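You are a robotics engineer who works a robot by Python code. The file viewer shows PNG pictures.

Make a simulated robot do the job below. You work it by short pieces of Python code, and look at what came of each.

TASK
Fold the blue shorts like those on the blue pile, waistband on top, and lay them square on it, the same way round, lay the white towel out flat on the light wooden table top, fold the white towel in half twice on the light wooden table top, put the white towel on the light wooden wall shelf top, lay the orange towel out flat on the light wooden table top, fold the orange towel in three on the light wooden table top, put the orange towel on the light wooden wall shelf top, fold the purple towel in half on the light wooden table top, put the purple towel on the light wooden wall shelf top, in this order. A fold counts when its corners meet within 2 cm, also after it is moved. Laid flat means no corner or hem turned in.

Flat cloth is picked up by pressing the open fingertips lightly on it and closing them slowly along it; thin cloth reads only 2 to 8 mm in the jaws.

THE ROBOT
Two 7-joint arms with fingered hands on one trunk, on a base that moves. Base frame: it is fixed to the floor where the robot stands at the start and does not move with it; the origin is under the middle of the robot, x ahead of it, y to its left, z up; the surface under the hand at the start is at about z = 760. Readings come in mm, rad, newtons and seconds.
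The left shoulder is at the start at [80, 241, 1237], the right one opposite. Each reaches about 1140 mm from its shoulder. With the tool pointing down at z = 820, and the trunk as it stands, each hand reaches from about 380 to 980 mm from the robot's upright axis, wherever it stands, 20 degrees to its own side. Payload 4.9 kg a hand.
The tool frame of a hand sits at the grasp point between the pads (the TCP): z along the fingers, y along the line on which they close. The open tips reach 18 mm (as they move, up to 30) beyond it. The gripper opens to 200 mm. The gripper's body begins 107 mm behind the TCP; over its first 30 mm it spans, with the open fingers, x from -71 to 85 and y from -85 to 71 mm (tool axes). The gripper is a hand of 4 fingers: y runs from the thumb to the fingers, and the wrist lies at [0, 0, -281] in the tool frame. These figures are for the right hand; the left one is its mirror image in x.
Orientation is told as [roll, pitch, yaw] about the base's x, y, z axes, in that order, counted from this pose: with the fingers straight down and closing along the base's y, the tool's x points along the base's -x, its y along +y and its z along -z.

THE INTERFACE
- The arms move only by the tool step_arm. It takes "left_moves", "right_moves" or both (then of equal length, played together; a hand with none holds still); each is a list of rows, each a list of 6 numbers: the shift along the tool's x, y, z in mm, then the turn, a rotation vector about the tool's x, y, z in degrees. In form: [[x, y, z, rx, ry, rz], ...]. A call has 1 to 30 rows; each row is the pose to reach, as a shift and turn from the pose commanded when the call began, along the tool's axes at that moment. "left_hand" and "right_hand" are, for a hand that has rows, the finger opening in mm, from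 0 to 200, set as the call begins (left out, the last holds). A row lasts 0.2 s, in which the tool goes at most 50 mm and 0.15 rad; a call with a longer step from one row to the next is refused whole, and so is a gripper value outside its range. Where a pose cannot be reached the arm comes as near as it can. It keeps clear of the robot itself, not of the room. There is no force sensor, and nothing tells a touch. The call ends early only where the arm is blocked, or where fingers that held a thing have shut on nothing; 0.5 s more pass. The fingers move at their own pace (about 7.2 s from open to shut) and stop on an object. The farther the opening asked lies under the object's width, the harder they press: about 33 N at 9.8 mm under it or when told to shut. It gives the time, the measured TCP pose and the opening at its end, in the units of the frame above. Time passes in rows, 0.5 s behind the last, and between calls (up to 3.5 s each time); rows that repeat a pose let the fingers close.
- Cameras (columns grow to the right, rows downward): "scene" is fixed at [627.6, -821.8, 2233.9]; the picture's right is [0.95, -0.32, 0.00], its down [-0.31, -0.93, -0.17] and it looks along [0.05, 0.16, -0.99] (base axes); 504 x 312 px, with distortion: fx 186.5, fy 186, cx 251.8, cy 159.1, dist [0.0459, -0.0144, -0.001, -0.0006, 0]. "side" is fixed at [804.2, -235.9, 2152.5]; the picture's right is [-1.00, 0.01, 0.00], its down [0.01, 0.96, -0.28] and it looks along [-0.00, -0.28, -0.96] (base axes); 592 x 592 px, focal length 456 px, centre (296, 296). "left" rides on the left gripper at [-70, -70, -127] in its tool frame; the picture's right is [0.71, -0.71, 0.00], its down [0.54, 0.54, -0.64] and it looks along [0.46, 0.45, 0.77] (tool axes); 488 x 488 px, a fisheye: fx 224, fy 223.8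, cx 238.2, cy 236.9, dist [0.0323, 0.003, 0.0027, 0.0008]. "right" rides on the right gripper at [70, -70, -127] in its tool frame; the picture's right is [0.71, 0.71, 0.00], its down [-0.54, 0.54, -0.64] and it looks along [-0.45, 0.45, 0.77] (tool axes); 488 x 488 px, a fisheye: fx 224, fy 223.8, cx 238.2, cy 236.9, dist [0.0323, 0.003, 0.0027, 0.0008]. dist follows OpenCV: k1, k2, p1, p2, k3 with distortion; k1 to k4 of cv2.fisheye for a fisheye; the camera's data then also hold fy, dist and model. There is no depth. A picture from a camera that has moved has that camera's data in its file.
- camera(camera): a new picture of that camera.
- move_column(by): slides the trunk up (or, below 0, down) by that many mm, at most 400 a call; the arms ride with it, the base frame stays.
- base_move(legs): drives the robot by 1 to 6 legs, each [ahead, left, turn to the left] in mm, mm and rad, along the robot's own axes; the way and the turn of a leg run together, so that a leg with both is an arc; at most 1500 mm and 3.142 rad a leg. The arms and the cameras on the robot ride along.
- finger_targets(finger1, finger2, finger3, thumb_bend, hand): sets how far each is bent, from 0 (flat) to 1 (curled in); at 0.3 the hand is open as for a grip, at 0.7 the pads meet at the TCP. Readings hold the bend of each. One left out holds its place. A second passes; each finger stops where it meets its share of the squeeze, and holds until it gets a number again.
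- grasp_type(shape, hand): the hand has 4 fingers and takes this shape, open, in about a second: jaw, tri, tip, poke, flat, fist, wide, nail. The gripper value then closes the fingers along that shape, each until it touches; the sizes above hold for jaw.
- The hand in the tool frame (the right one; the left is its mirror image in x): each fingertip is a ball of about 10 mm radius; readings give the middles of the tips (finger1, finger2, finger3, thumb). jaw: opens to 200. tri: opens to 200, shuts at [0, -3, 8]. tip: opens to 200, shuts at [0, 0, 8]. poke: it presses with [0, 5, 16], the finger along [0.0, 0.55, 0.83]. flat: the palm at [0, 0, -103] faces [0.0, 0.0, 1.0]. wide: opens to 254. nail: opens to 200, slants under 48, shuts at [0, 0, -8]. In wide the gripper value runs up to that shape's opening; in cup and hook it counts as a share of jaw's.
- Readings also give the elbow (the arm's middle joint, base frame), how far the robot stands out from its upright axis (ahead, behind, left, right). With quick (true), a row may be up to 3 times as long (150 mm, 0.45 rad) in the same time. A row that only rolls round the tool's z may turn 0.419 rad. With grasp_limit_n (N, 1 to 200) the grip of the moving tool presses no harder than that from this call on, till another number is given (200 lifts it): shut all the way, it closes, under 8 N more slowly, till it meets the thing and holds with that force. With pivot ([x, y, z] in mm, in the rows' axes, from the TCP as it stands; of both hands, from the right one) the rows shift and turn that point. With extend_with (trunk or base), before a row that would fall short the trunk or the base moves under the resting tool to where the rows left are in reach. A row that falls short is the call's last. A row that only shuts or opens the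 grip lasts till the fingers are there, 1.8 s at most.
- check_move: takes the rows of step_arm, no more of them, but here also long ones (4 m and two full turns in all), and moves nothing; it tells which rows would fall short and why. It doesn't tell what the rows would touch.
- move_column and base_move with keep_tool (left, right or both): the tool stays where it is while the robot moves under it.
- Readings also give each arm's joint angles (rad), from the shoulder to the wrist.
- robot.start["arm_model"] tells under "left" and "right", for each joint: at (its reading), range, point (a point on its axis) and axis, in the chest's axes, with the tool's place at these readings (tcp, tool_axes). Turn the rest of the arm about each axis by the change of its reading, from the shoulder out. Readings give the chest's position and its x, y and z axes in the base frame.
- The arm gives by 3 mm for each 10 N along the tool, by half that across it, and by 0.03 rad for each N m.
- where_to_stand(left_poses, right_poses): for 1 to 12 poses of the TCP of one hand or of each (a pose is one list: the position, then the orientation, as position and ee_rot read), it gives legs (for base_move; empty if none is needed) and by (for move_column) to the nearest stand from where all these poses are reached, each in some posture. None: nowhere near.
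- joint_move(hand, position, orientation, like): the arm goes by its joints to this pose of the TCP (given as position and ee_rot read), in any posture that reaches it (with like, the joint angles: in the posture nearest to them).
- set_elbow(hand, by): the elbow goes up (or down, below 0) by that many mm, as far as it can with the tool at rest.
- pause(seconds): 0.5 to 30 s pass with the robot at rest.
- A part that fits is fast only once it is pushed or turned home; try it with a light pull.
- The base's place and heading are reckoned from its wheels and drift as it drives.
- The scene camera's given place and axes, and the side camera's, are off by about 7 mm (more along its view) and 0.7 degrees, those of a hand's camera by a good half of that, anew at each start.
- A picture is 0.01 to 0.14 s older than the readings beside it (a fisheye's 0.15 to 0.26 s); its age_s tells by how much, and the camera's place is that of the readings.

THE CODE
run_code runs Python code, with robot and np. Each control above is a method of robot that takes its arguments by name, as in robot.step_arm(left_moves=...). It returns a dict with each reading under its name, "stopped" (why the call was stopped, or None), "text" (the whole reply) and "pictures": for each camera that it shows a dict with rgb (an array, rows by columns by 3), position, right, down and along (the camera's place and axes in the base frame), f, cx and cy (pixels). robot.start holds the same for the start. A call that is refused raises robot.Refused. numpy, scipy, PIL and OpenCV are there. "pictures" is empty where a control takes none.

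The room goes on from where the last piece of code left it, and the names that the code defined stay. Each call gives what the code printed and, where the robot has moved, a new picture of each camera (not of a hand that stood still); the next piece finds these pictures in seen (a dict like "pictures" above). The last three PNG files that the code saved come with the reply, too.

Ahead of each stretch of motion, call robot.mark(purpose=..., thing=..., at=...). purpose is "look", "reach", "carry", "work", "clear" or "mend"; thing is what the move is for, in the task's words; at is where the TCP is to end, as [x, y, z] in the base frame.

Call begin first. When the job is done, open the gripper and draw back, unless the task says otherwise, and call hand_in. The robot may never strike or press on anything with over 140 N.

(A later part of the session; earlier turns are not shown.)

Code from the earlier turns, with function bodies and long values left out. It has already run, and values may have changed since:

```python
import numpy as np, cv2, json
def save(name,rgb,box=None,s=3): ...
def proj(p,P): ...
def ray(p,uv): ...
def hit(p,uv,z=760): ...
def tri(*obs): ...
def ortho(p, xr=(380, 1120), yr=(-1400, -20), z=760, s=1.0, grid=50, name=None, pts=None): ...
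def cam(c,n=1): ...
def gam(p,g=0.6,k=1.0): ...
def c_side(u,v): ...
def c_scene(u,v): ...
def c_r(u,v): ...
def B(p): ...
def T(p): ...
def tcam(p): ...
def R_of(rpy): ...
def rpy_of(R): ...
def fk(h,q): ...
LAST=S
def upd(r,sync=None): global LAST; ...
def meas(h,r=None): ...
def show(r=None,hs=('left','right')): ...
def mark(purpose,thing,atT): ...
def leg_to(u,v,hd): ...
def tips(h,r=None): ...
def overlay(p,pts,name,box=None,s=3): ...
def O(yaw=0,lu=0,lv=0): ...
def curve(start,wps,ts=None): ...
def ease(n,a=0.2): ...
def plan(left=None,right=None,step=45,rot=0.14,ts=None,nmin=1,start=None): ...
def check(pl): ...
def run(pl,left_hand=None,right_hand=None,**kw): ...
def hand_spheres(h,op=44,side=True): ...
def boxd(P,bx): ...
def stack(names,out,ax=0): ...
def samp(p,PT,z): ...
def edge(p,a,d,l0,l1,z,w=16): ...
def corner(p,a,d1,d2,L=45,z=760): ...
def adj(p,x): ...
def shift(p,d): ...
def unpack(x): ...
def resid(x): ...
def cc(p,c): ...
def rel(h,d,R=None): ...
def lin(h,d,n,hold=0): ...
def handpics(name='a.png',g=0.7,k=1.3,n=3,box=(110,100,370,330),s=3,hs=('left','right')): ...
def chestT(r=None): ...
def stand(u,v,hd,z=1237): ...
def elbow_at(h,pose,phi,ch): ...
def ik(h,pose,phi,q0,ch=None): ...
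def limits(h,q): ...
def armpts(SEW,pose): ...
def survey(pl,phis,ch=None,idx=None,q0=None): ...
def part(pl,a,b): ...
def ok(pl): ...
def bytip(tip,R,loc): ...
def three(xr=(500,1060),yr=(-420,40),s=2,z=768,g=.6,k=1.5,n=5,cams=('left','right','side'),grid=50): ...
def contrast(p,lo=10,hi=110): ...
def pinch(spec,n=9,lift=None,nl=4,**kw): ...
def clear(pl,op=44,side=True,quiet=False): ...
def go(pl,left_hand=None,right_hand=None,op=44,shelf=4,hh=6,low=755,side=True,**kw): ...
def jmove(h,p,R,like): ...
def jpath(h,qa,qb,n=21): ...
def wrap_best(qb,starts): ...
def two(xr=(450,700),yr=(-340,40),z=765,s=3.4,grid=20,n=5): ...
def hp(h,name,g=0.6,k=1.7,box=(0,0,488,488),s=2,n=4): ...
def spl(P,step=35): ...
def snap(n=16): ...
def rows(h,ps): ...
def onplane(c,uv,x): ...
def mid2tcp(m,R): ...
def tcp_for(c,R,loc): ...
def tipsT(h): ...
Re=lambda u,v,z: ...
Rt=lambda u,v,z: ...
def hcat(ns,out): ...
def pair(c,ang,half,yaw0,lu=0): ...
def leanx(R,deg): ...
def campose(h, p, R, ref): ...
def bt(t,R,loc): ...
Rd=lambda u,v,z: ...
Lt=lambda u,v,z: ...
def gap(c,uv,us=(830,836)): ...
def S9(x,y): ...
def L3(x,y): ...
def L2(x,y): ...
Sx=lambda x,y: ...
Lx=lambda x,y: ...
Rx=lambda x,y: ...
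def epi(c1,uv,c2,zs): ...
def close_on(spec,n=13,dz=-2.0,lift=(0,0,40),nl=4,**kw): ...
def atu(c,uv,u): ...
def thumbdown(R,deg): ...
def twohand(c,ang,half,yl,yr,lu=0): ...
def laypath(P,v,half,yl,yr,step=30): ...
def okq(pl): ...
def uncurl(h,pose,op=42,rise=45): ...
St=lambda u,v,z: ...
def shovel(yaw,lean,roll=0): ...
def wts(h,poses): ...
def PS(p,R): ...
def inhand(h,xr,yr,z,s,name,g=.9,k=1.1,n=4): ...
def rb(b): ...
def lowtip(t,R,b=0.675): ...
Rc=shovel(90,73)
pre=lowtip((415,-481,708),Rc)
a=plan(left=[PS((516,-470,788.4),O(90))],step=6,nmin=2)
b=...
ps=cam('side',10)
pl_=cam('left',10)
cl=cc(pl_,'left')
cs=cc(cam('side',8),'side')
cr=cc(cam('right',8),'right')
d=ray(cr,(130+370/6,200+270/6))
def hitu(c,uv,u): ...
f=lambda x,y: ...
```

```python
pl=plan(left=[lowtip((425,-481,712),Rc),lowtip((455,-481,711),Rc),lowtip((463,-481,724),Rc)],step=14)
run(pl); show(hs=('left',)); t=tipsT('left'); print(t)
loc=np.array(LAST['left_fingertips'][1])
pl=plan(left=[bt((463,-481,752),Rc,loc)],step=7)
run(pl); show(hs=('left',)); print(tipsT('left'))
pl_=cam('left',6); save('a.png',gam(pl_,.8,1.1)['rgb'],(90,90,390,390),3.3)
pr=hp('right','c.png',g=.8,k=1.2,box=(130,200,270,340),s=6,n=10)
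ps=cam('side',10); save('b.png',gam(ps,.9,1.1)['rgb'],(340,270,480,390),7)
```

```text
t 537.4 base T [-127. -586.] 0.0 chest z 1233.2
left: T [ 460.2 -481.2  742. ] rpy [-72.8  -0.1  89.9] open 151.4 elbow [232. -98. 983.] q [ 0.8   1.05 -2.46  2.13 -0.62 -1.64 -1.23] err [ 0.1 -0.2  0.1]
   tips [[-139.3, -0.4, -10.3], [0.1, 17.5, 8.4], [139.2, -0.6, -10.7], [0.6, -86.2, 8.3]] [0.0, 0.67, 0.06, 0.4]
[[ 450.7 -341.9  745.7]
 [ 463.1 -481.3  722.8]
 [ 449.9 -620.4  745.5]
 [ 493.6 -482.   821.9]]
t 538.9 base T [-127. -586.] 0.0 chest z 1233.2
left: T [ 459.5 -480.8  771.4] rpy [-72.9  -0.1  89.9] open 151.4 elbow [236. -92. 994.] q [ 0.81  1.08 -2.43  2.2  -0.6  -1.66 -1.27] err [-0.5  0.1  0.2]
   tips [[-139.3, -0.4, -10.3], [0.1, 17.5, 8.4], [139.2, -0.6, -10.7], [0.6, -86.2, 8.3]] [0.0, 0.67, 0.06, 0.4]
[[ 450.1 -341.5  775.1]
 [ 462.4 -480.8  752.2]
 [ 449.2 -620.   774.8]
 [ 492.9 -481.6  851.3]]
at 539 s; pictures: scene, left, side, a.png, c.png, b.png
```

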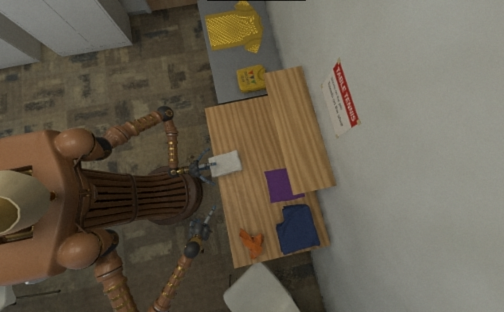

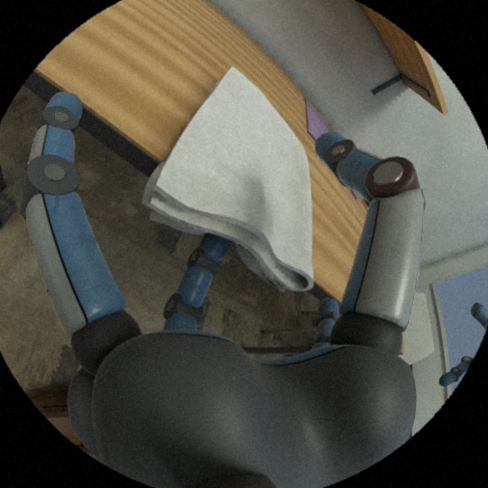

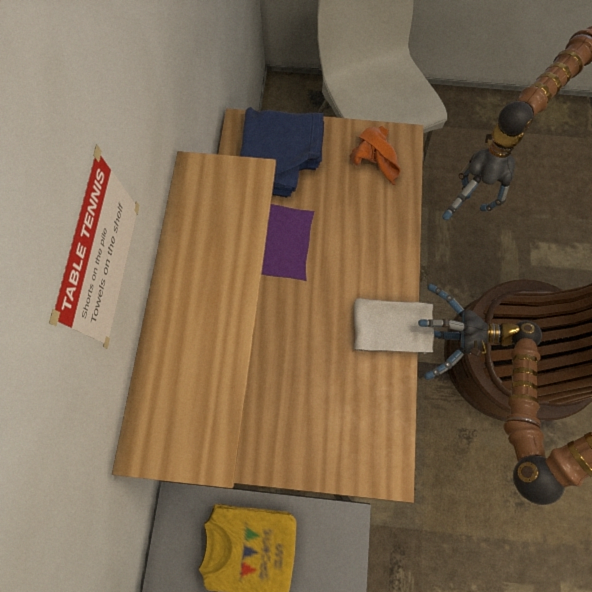

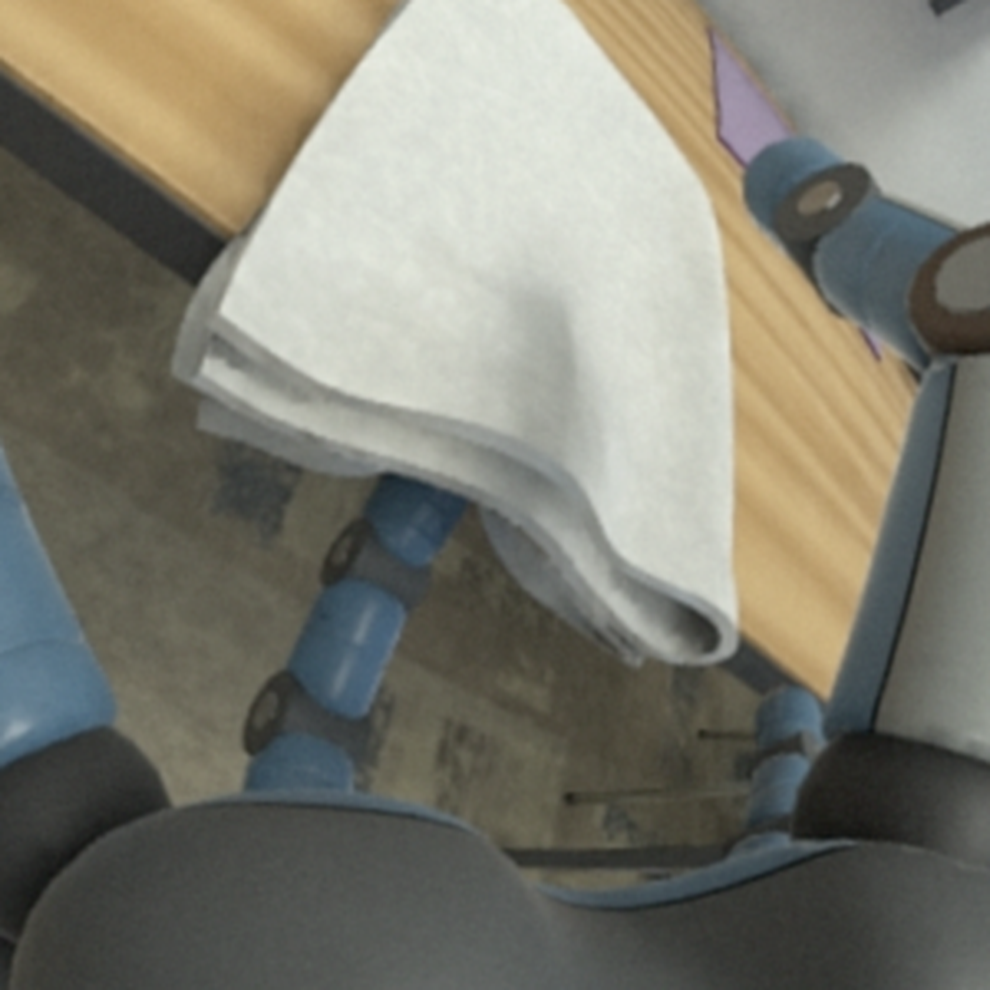

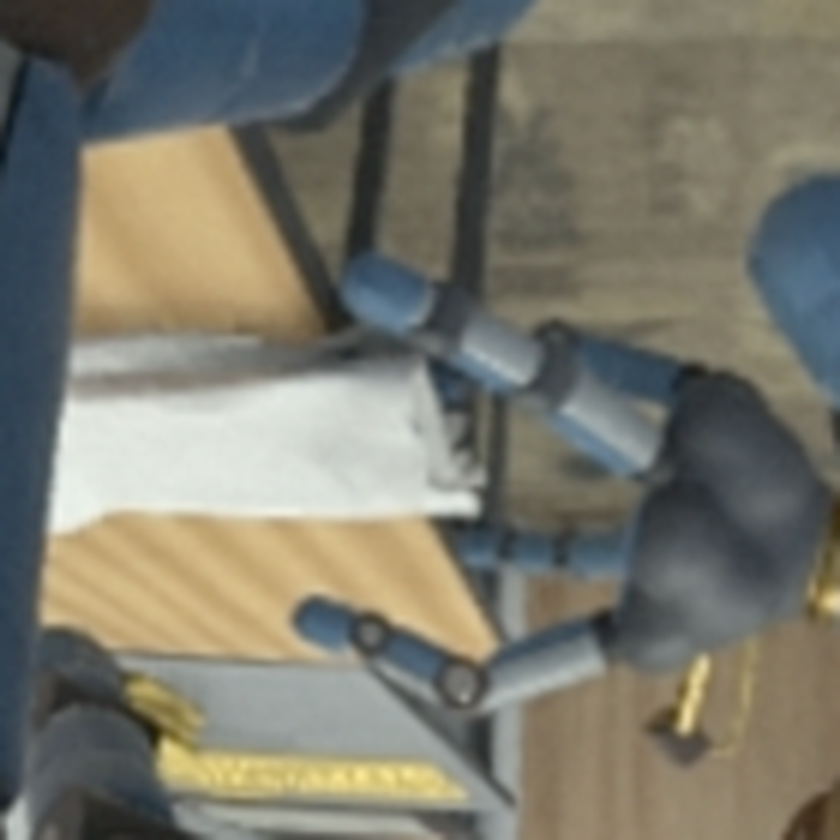

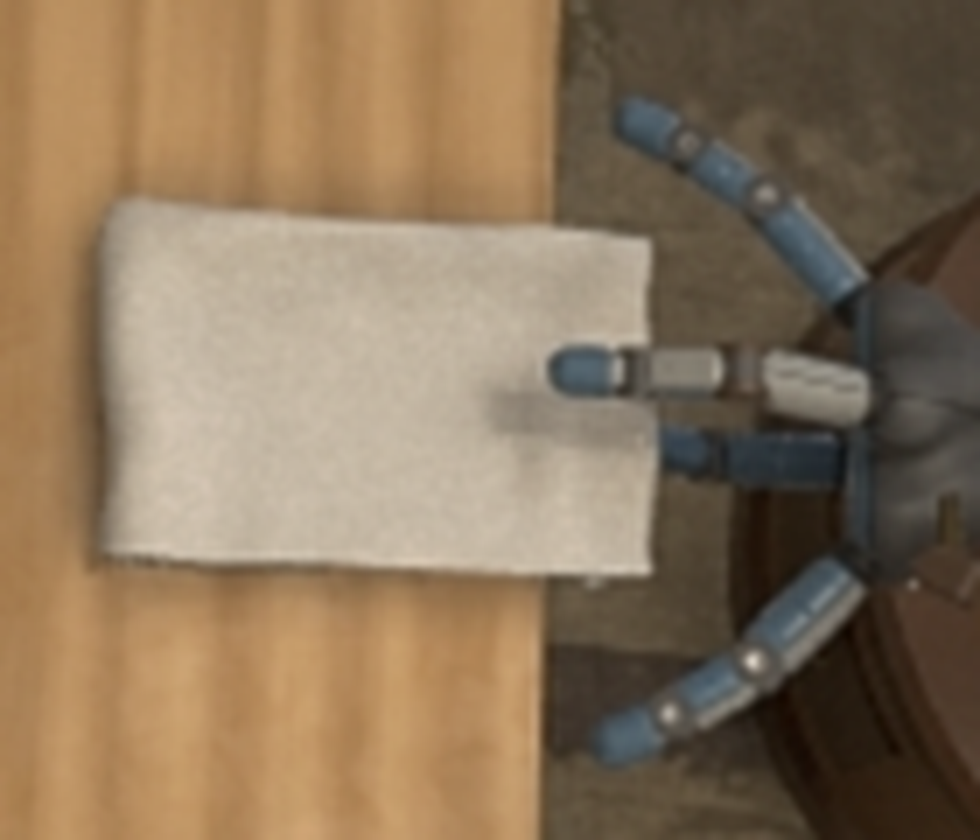

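```python
r=upd(robot.finger_targets(hand='left',thumb_bend=0.8)); print(r['left_fingertips'],r['left_bend'])
r=upd(robot.pause(seconds=1.8)); print(r['left_fingertips'],r['left_bend'],r['left_opening'])
pl_=cam('left',6); save('a.png',gam(pl_,.8,1.1)['rgb'],(90,90,390,390),3.3)
```

```text
[[-139.3, -0.4, -10.3], [0.1, 17.5, 8.4], [139.2, -0.6, -10.7], [-0.1, -18.1, 6.7]] [0.0, 0.67, 0.06, 0.66]
[[-139.3, -0.4, -10.3], [0.9, 25.9, 12.5], [139.2, -0.6, -10.7], [-0.5, 1.8, -0.2]] [0.0, 0.62, 0.06, 0.73] 125.8
at 542 s; pictures: scene, left, side, a.png
```

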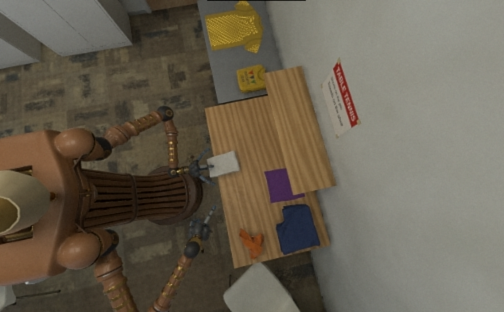

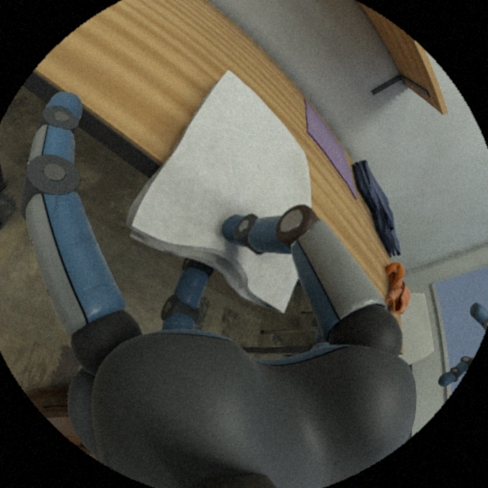

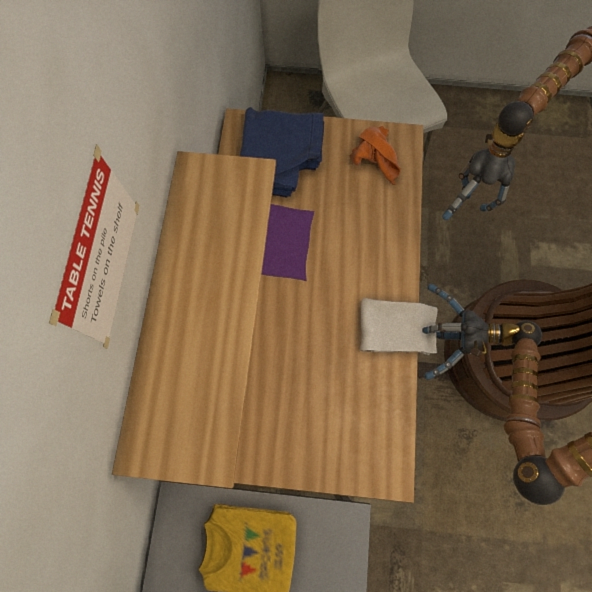

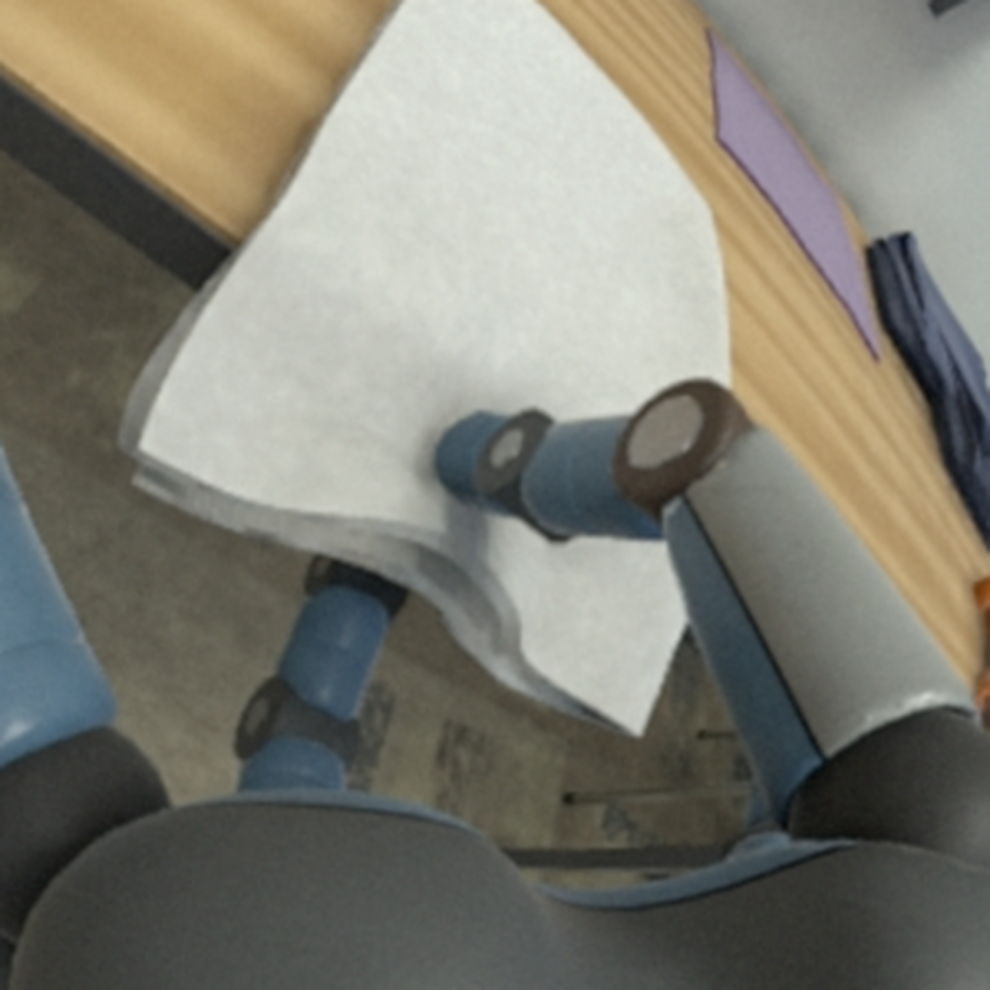

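```python
mark('carry','white towel',(945,-150,1124))
pl=plan(left=[PS((472,-481,815),shovel(90,70)),PS((520,-481,900),shovel(90,60)),PS((600,-478,985),shovel(90,48)),PS((640,-470,1060),shovel(90,42))],step=24)
go(pl,op=20,low=700); show(hs=('left',))
pl_=cam('left',4); save('a.png',gam(pl_,.8,1.1)['rgb'],None,2)
pr=hp('right','c.png',g=.8,k=1.2,box=(0,180,260,440),s=4,n=6)
ps=cam('side',10); save('b.png',gam(ps,.9,1.1)['rgb'],(300,260,460,400),6)
```

```text
rows 18 lshelf=272@17 lwall=526@17 llow=740@0 hh=150@7
t 546.2 base T [-127. -586.] 0.0 chest z 1233.1
left: T [ 640.  -469.5 1059.8] rpy [-42.1   0.2  90.2] open 125.8 elbow [ 314.  -81. 1201.] q [ 0.73  1.48 -1.42  2.08  0.85 -1.54 -1.85] err [-0.   0.5 -0.2]
   tips [[-139.3, -0.4, -10.3], [0.0, 27.2, 11.3], [139.2, -0.6, -10.7], [-1.1, 4.9, -3.6]] [0.0, 0.61, 0.06, 0.76]
at 550 s; pictures: scene, left, side, a.png, c.png, b.png
```

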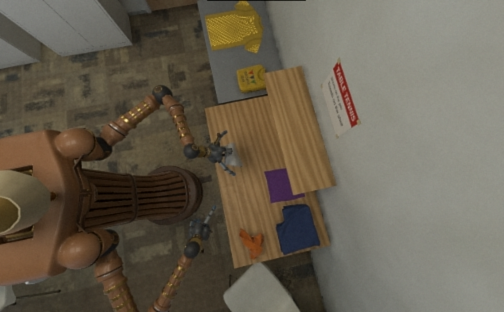

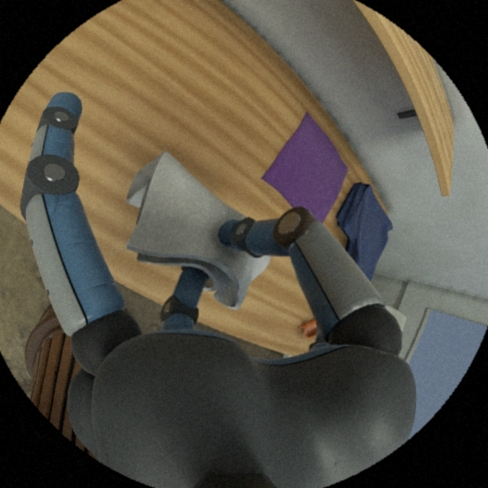

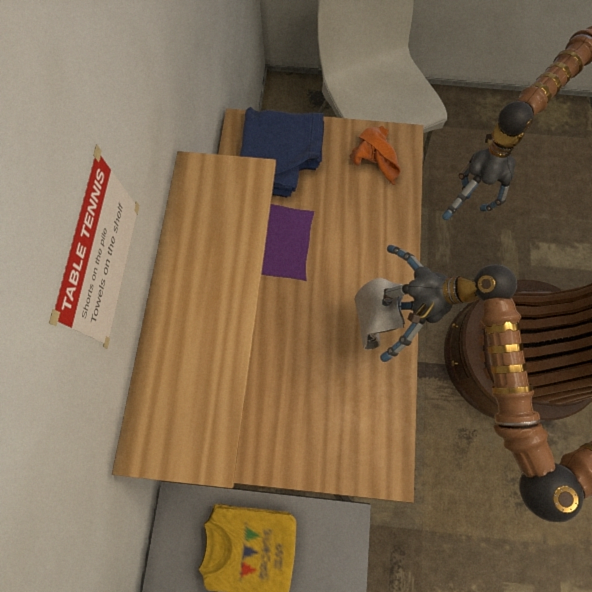

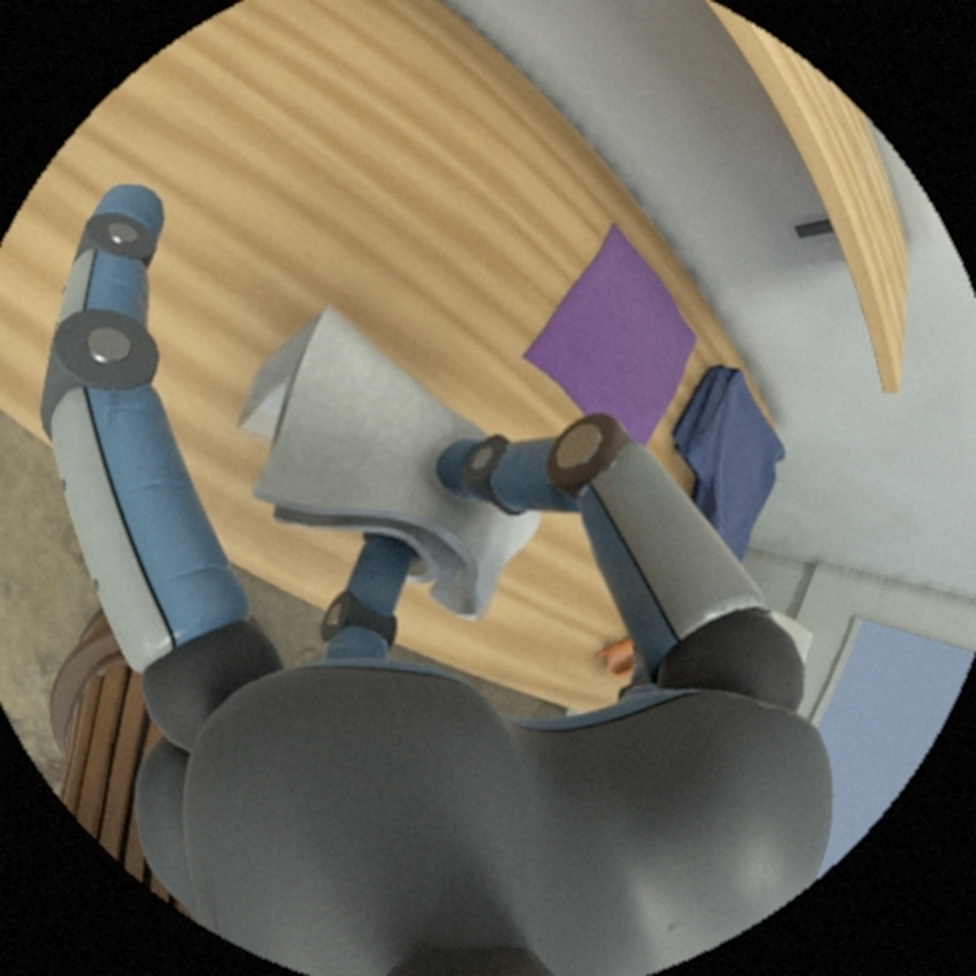

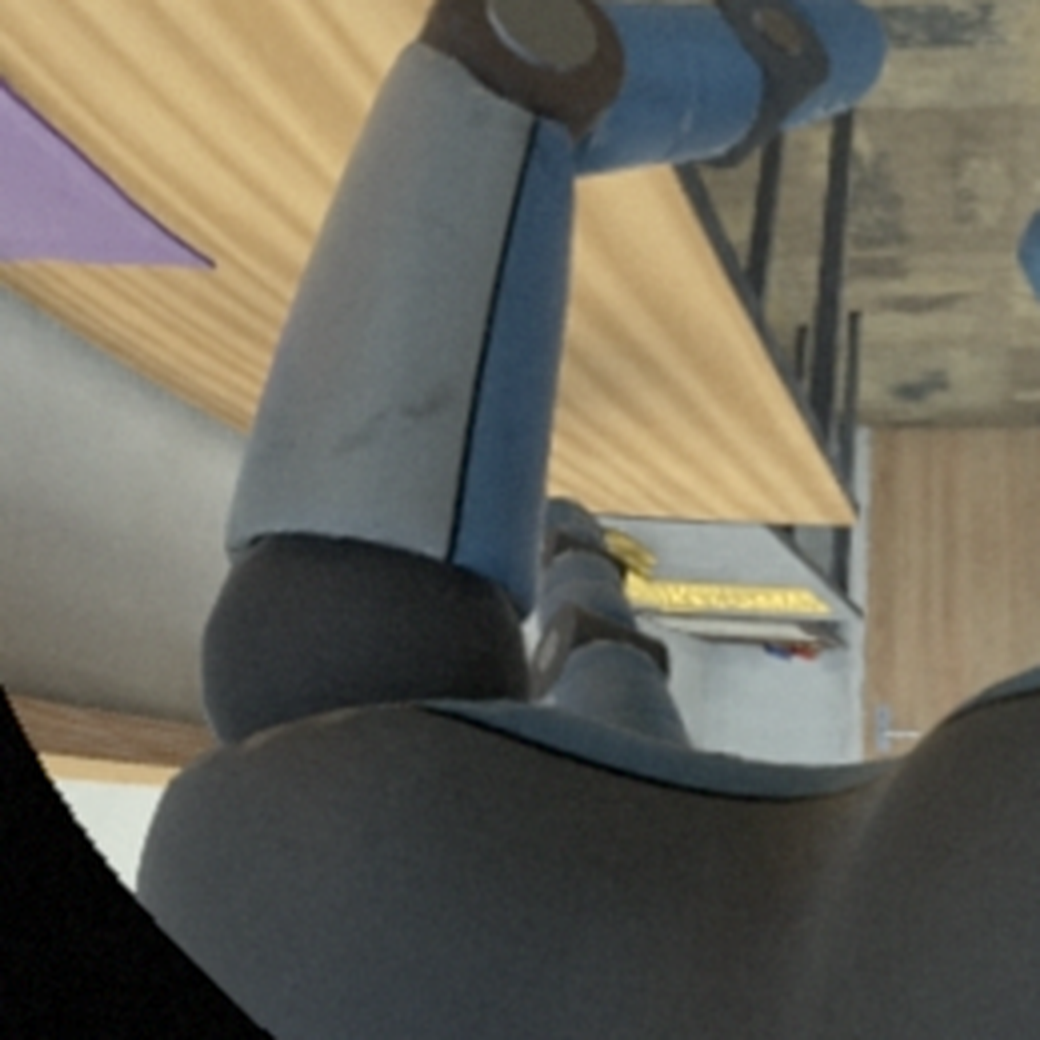

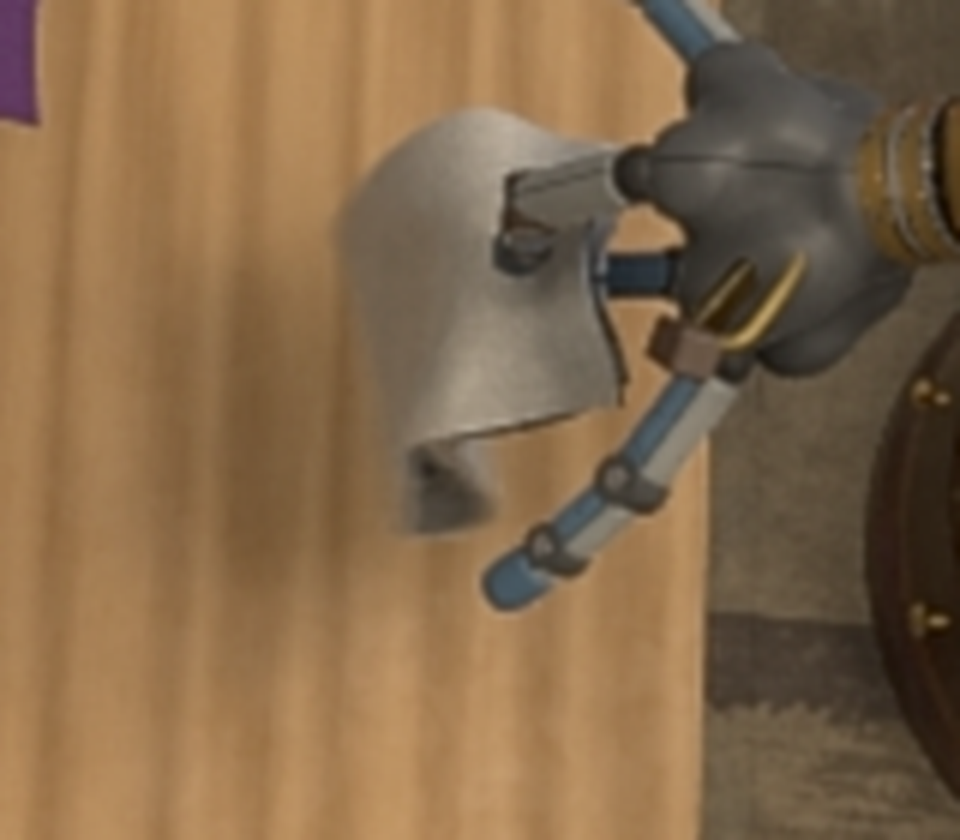

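```python
pl_=cam('left',4); cl=cc(pl_,'left'); ps=cam('side',6); cs=cc(ps,'side'); pc=cam('scene',10); csn=cc(pc,'scene')
save('a.png',gam(pl_,.8,1.1)['rgb'],(100,130,300,330),5)
save('b.png',gam(ps,.9,1.1)['rgb'],(340,265,420,360),10)
save('c.png',gam(pc,.9,1.1)['rgb'],(200,125,260,185),14)
print(tri((cl,(120,212)),(cs,(300+450/6,260+525/6))))
print(tri((cl,(165,153)),(cs,(300+405/6,260+450/6))))
print('shelf FR',tri((cs,(275,159.5)),(cl,(449,195)),(csn,(293,194))))
print('shelf FL',tri((cs,(236.5,487)),(csn,(265,73))),hit(cs,(236.5,487),1113))
print('shelf BL',hit(cs,(113,473),1113),'BR',hit(cs,(177,153),1113),'FR',hit(cs,(275,159.5),1113))
```

```text
(array([ 602.18431462, -398.28946943,  791.21212746]), [7.728539751612759, 7.728539751612785])
(array([ 663.71316951, -394.02804571, 1005.13512772]), [2.652102660850279, 2.6521026608501765])
shelf FR (array([ 947.28449278, -801.86753749, 1120.91048649]), [3.441870640050586, 6.211551170955821, 2.9485455094040645])
shelf FL (array([ 944.0092782 ,  -16.3270211 , 1132.13630775]), [12.089906218833018, 12.08990621883322]) [ 934.23842279  -11.5292385  1113.        ]
shelf BL [1200.98004145  -11.69100905 1113.        ] BR [1203.95512922 -802.21083539 1113.        ] FR [ 945.51292063 -809.26442758 1113.        ]
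at 552 s; pictures: a.png, b.png, c.png
```

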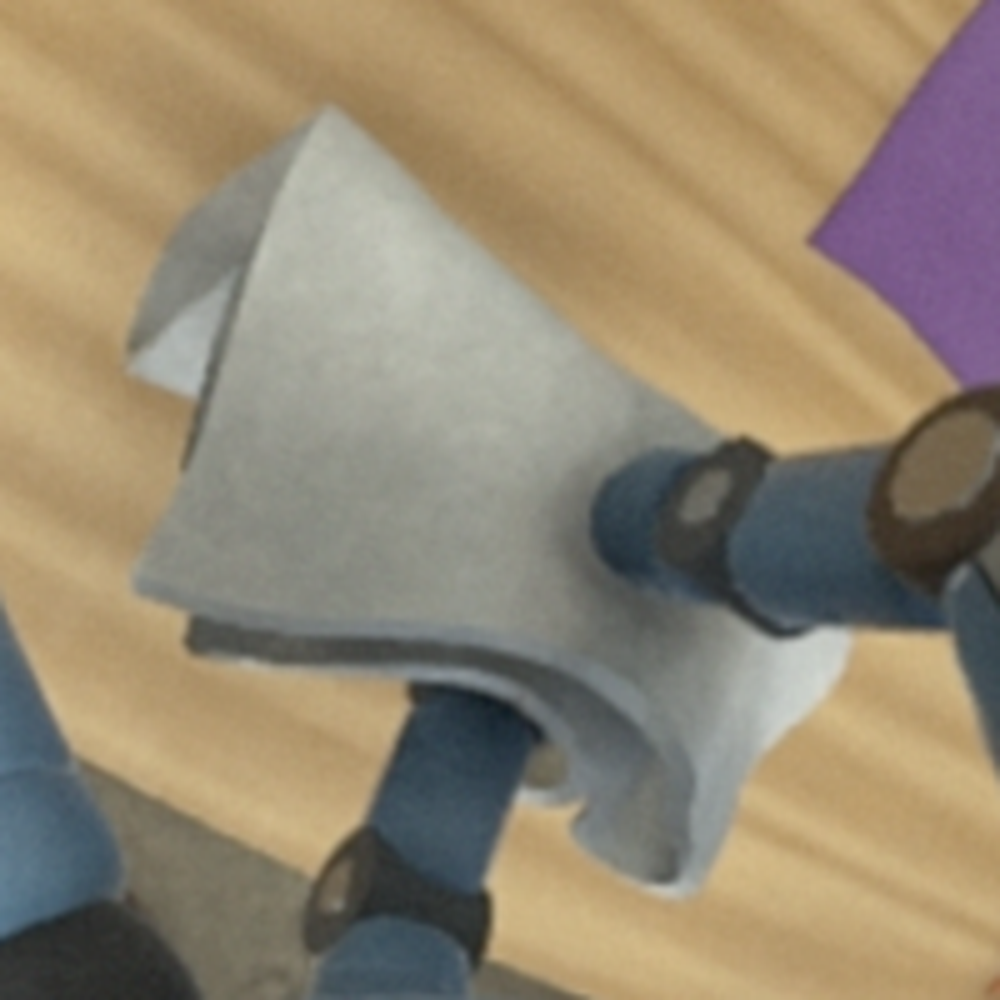

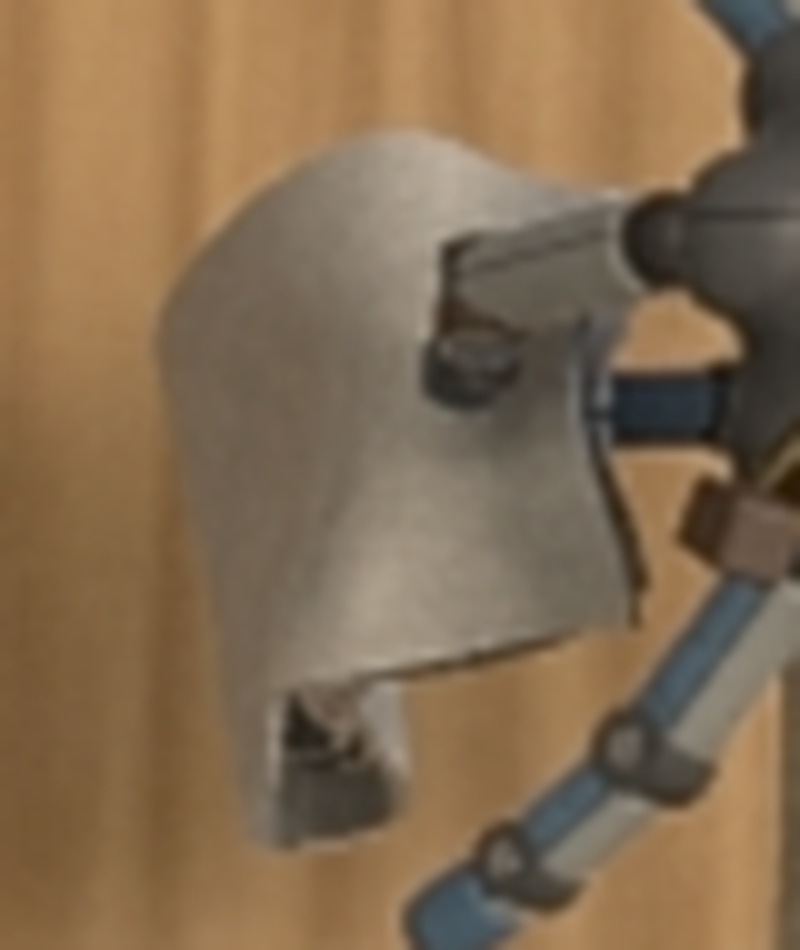

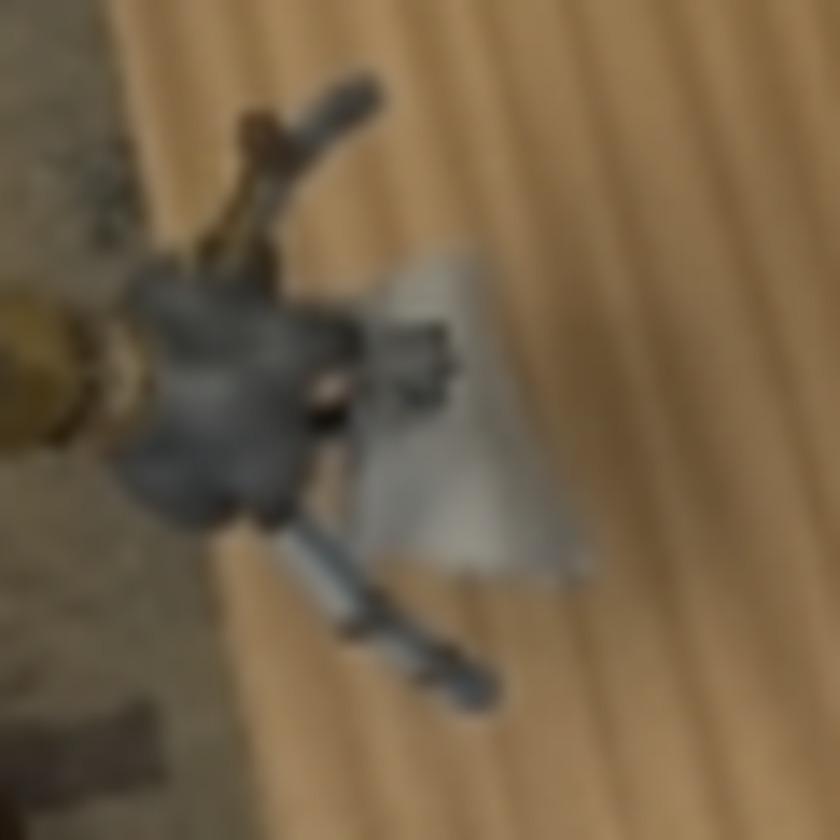

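```python
q=np.array(LAST['left_joint angles'])
for ps_ in [PS((900,-200,1380),shovel(90,50)),PS((1125,-135,1345),shovel(90,50)),PS((1040,-135,1270),shovel(90,58)),PS((925,-135,1125),shovel(90,73)),PS((1000,-135,1142),O(90,15))]:
    for phi in(70,):
        qq,sew=ik('left',ps_,phi,q,stand(146,-593,0,1236)); q=qq
        print('  ',ps_[0],qq.round(2),limits('left',qq),sew[1].round(0),round(np.linalg.norm(sew[2]-sew[0])))
cA=cc(cam('left',4),'left')
pl=plan(left=[PS((650,-380,1250),shovel(90,46)),PS((660,-200,1385),shovel(90,50))],step=36)
go(pl,op=20); show(hs=('left',))
pB=cam('left',4); cB=cc(pB,'left'); save('a.png',gam(pB,.8,1.1)['rgb'],None,2)
r=upd(robot.base_move(legs=[leg_to(140,-587,0)]),['left','right']); show()
pC=cam('left',4); cC=cc(pC,'left'); save('b.png',gam(pC,.8,1.1)['rgb'],None,2)
```

```text
[ 900. -200. 1380.] [ 1.39  2.19 -1.27  1.85  1.69 -0.94 -2.4 ] [2] [ 325.   -2. 1502.] 585
   [1125. -135. 1345.] [ 0.87  2.07 -1.68  1.1   1.82 -0.87 -2.83] [] [ 507.  -73. 1448.] 776
   [1040. -135. 1270.] [ 1.18  2.02 -1.61  1.65  1.36 -0.65 -2.34] [] [ 413.   10. 1428.] 644
   [ 925. -135. 1125.] [ 1.42  1.83 -1.82  2.14  0.14 -0.64 -1.4 ] [] [ 325.   76. 1341.] 485
   [1000. -135. 1142.] [ 0.87  1.96 -1.74  1.19  1.91 -1.32 -2.84] [] [ 521.  -54. 1398.] 758
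rows 15 lshelf=268@2 lwall=506@14 llow=1044@0 hh=262@0
t 556.0 base T [-127. -586.] 0.0 chest z 1233.2
left: T [ 659.1 -198.9 1384.2] rpy [-50.    0.1  90.2] open 125.8 elbow [ 192.   25. 1318.] q [ 1.07  1.7  -0.9   1.78  1.27 -1.53 -2.47] err [-0.9  1.1 -0.8]
   tips [[-139.3, -0.4, -10.3], [0.0, 27.2, 11.3], [139.2, -0.6, -10.7], [-1.1, 4.9, -3.6]] [0.0, 0.61, 0.06, 0.76]
t 560.1 base T [ 146. -588.] 0.0 chest z 1233.2
left: T [ 929.8 -196.9 1383.4] rpy [-49.9   0.1  90.4] open 125.8 elbow [ 462.   25. 1318.] q [ 1.07  1.7  -0.9   1.78  1.27 -1.53 -2.47] err [0. 0. 0.]
   tips [[-139.3, -0.4, -10.3], [0.0, 27.2, 11.3], [139.2, -0.6, -10.7], [-1.1, 4.9, -3.6]] [0.0, 0.61, 0.06, 0.76]
right: T [ 625.2 -875.6  897.1] rpy [ 13.2 -12.9  43.5] open 42.9 elbow [  337. -1263.  1209.] q [ 1.42  1.53 -1.73  2.32 -1.51  1.23  1.66] err [0. 0. 0.]
   tips [[145.4, 0.0, -12.9], [0.6, 31.5, 8.1], [-146.1, 0.1, -12.4], [0.2, -31.4, 7.7]] [0.0, 0.61, 0.0, 0.61]
at 560 s; pictures: scene, right, left, side, a.png, b.png
```

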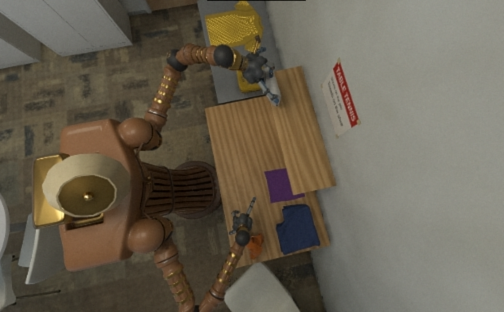

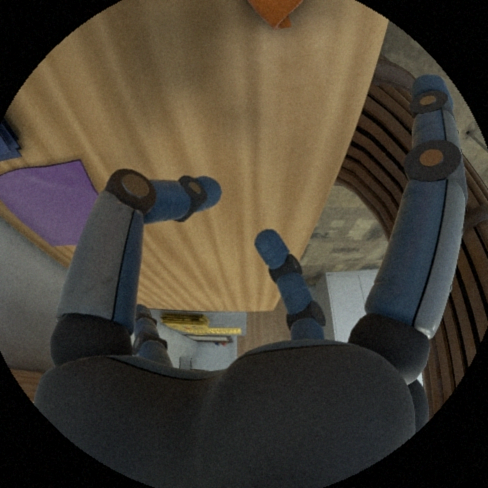

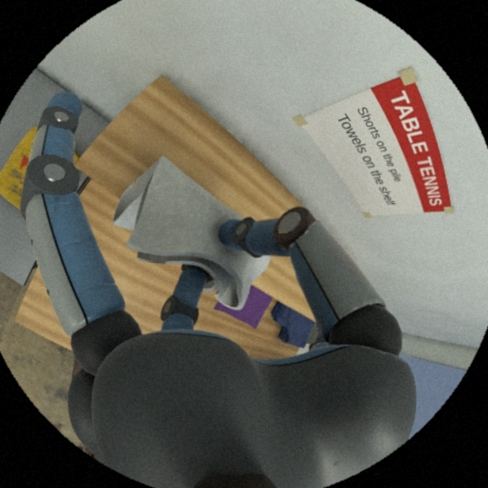

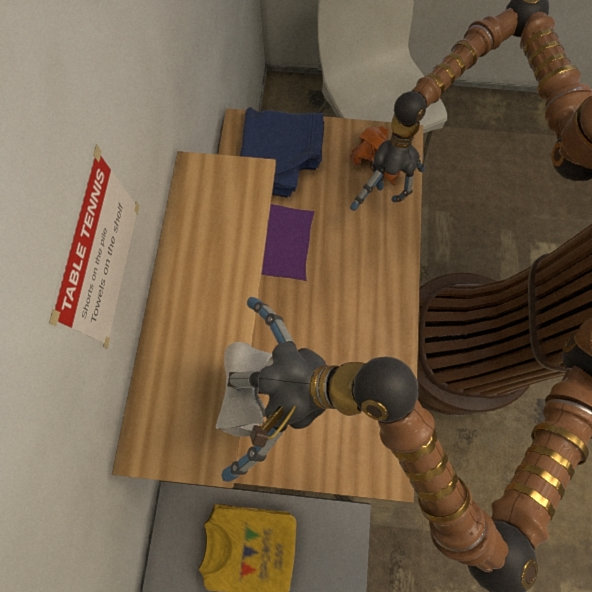

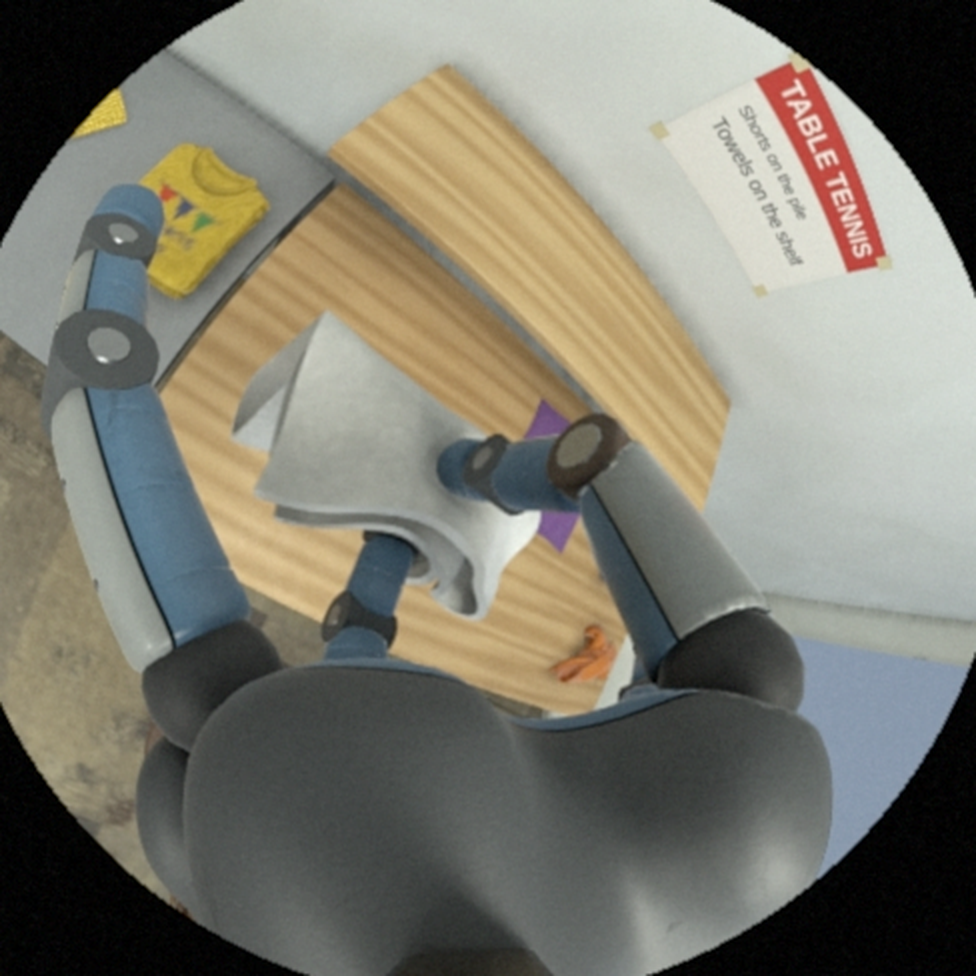

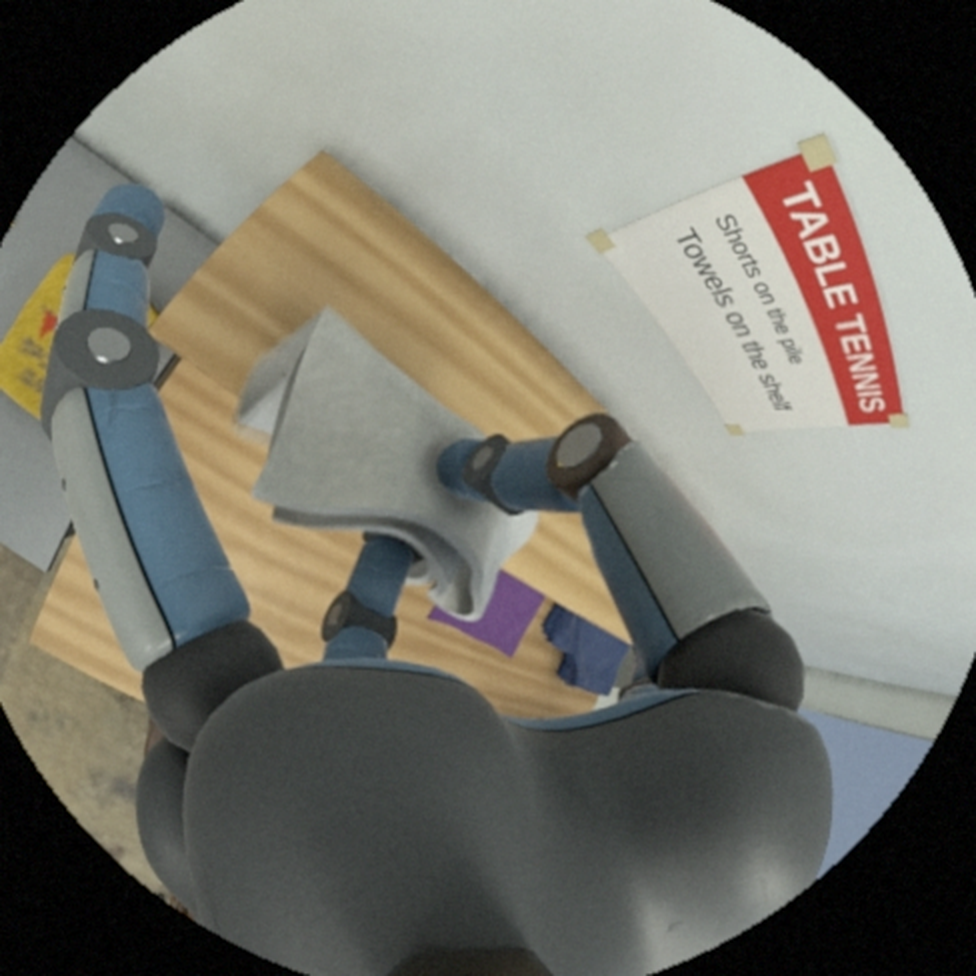

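```python
cs=cc(cam('side',8),'side')
H=lambda x,y:(x/2,y/2)
print('BL',tri((cB,H(449,65)),(cC,H(323,150))),tri((cC,H(323,150)),(cs,(113,473))))
print('FL',tri((cB,H(329,152)),(cC,H(149,329))),tri((cB,H(329,152)),(cs,(236.5,487))))
print('BR',tri((cB,H(731,405)),(cs,(177,153))))
for a,b,s in (((659,131),(599,240),(105,343)),((760,291),(736,430),(136,207)),((884,263),(899,421),(99,152)),((800,62),(817,152),(54,318))):
    print('tape',tri((cB,H(*a)),(cC,H(*b))),tri((cC,H(*b)),(cs,s)))
for uv in (H(180,357),H(235,395),H(575,590),H(620,640)): print('front edge',hit(cC,uv,1114))
for uv in (H(400,215),H(500,305),H(590,400)): print('back edge',hit(cC,uv,1114))
t=tipsT('left'); print(t); print([proj(cs,x).round(1) for x in t])
save('a.png',gam(cs,.9,1.1)['rgb'],(190,280,330,490),5)
```

```text
BL (array([1194.83174244,   -5.43662197, 1120.70126551]), [3.489201225263464, 3.4892012252634]) (array([1194.34590912,   -8.15832393, 1125.21092228]), [5.468691480263757, 5.468691480263661])
FL (array([ 941.28162972,   -5.00968385, 1107.99903534]), [3.2653344517052907, 3.2653344517052467]) (array([ 933.73449419,  -11.39092114, 1116.4498727 ]), [0.5715597105984538, 0.5715597105984922])
BR (array([1199.83224974, -796.12658922, 1123.29732   ]), [0.5503961689327138, 0.5503961689325552])
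tape (array([1210.37466996, -257.07766839, 1280.77080043]), [1.895630656991713, 1.8956306569918167]) (array([1208.05292349, -258.94954192, 1280.23592691]), [4.1560326717545, 4.1560326717544305])
tape (array([1212.26324876, -550.20659687, 1284.08699179]), [0.694198480781166, 0.6941984807811775]) (array([1207.20073479, -551.66145637, 1285.3256802 ]), [4.67403337056336, 4.674033370563149])
tape (array([1209.87696869, -547.39665872, 1483.85120122]), [1.036087659819125, 1.036087659819653]) (array([1203.82450787, -550.30851594, 1484.60411125]), [6.509987809269857, 6.509987809269917])
tape (array([1231.99390828, -264.94416651, 1480.18889083]), [0.5433669304435319, 0.5433669304436886]) (array([1203.62078034, -259.18318645, 1483.72959767]), [4.849424335885405, 4.84942433588561])
front edge [ 937.32438689  -41.85023402 1114.        ]
front edge [ 939.09188262 -102.12948785 1114.        ]
front edge [ 973.14152014 -567.51718802 1114.        ]
front edge [ 947.06758427 -709.86560916 1114.        ]
back edge [1201.08865305 -113.21126443 1114.        ]
back edge [1204.36011139 -269.88615989 1114.        ]
back edge [1202.22151045 -451.17503446 1114.        ]
[[ 921.3  -57.7 1390.1]
 [ 920.9 -197.  1355.3]
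 [ 922.8 -336.2 1391. ]
 [ 923.8 -195.9 1382. ]]
[array([226.5, 477.4]), array([241.5, 389.3]), array([249. , 306.3]), array([237.8, 388.4])]
at 565 s; pictures: a.png
```

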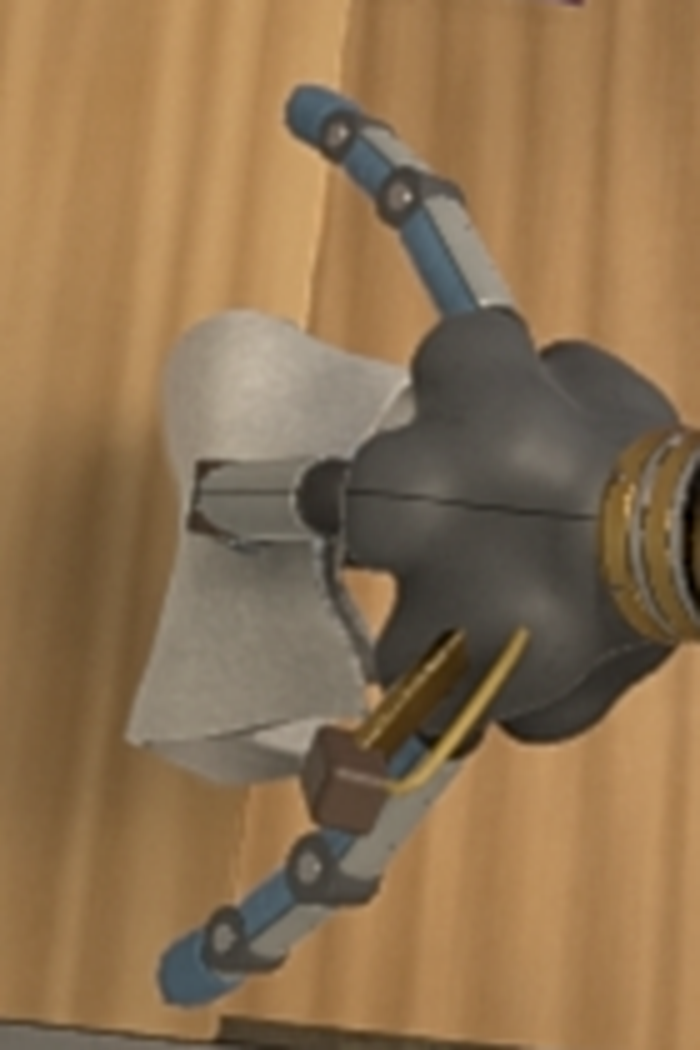

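```python
SHELF=np.array([[938,-815,1095],[1215,-3,1118]])
pl=plan(left=[PS((1060,-150,1372),shovel(90,49)),PS((1128,-131,1352),shovel(90,47)),PS((1126,-130,1326),shovel(90,47))],step=26)
go(pl,op=20); show(hs=('left',))
pD=cam('left',4); cD=cc(pD,'left'); save('a.png',gam(pD,.9,1.0)['rgb'],None,2)
ps=cam('side',6); save('b.png',gam(ps,.9,1.1)['rgb'],(70,320,250,520),5)
pc=cam('scene',6); save('c.png',gam(pc,.9,1.1)['rgb'],(250,30,340,130),9)
```

```text
rows 14 lshelf=174@13 lwall=38@11 llow=1298@13 hh=641@0
t 570.6 base T [ 146. -588.] 0.0 chest z 1233.2
left: T [1124.9 -130.5 1326.7] rpy [-47.2   0.   90.2] open 125.8 elbow [ 560.  -60. 1314.] q [ 0.78  1.7  -1.03  1.1   1.21 -1.31 -2.86] err [-1.1 -0.5  0.7]
   tips [[-139.3, -0.4, -10.3], [0.0, 27.2, 11.3], [139.2, -0.6, -10.7], [-1.1, 4.9, -3.6]] [0.0, 0.61, 0.06, 0.76]
at 571 s; pictures: scene, left, side, a.png, b.png, c.png
```

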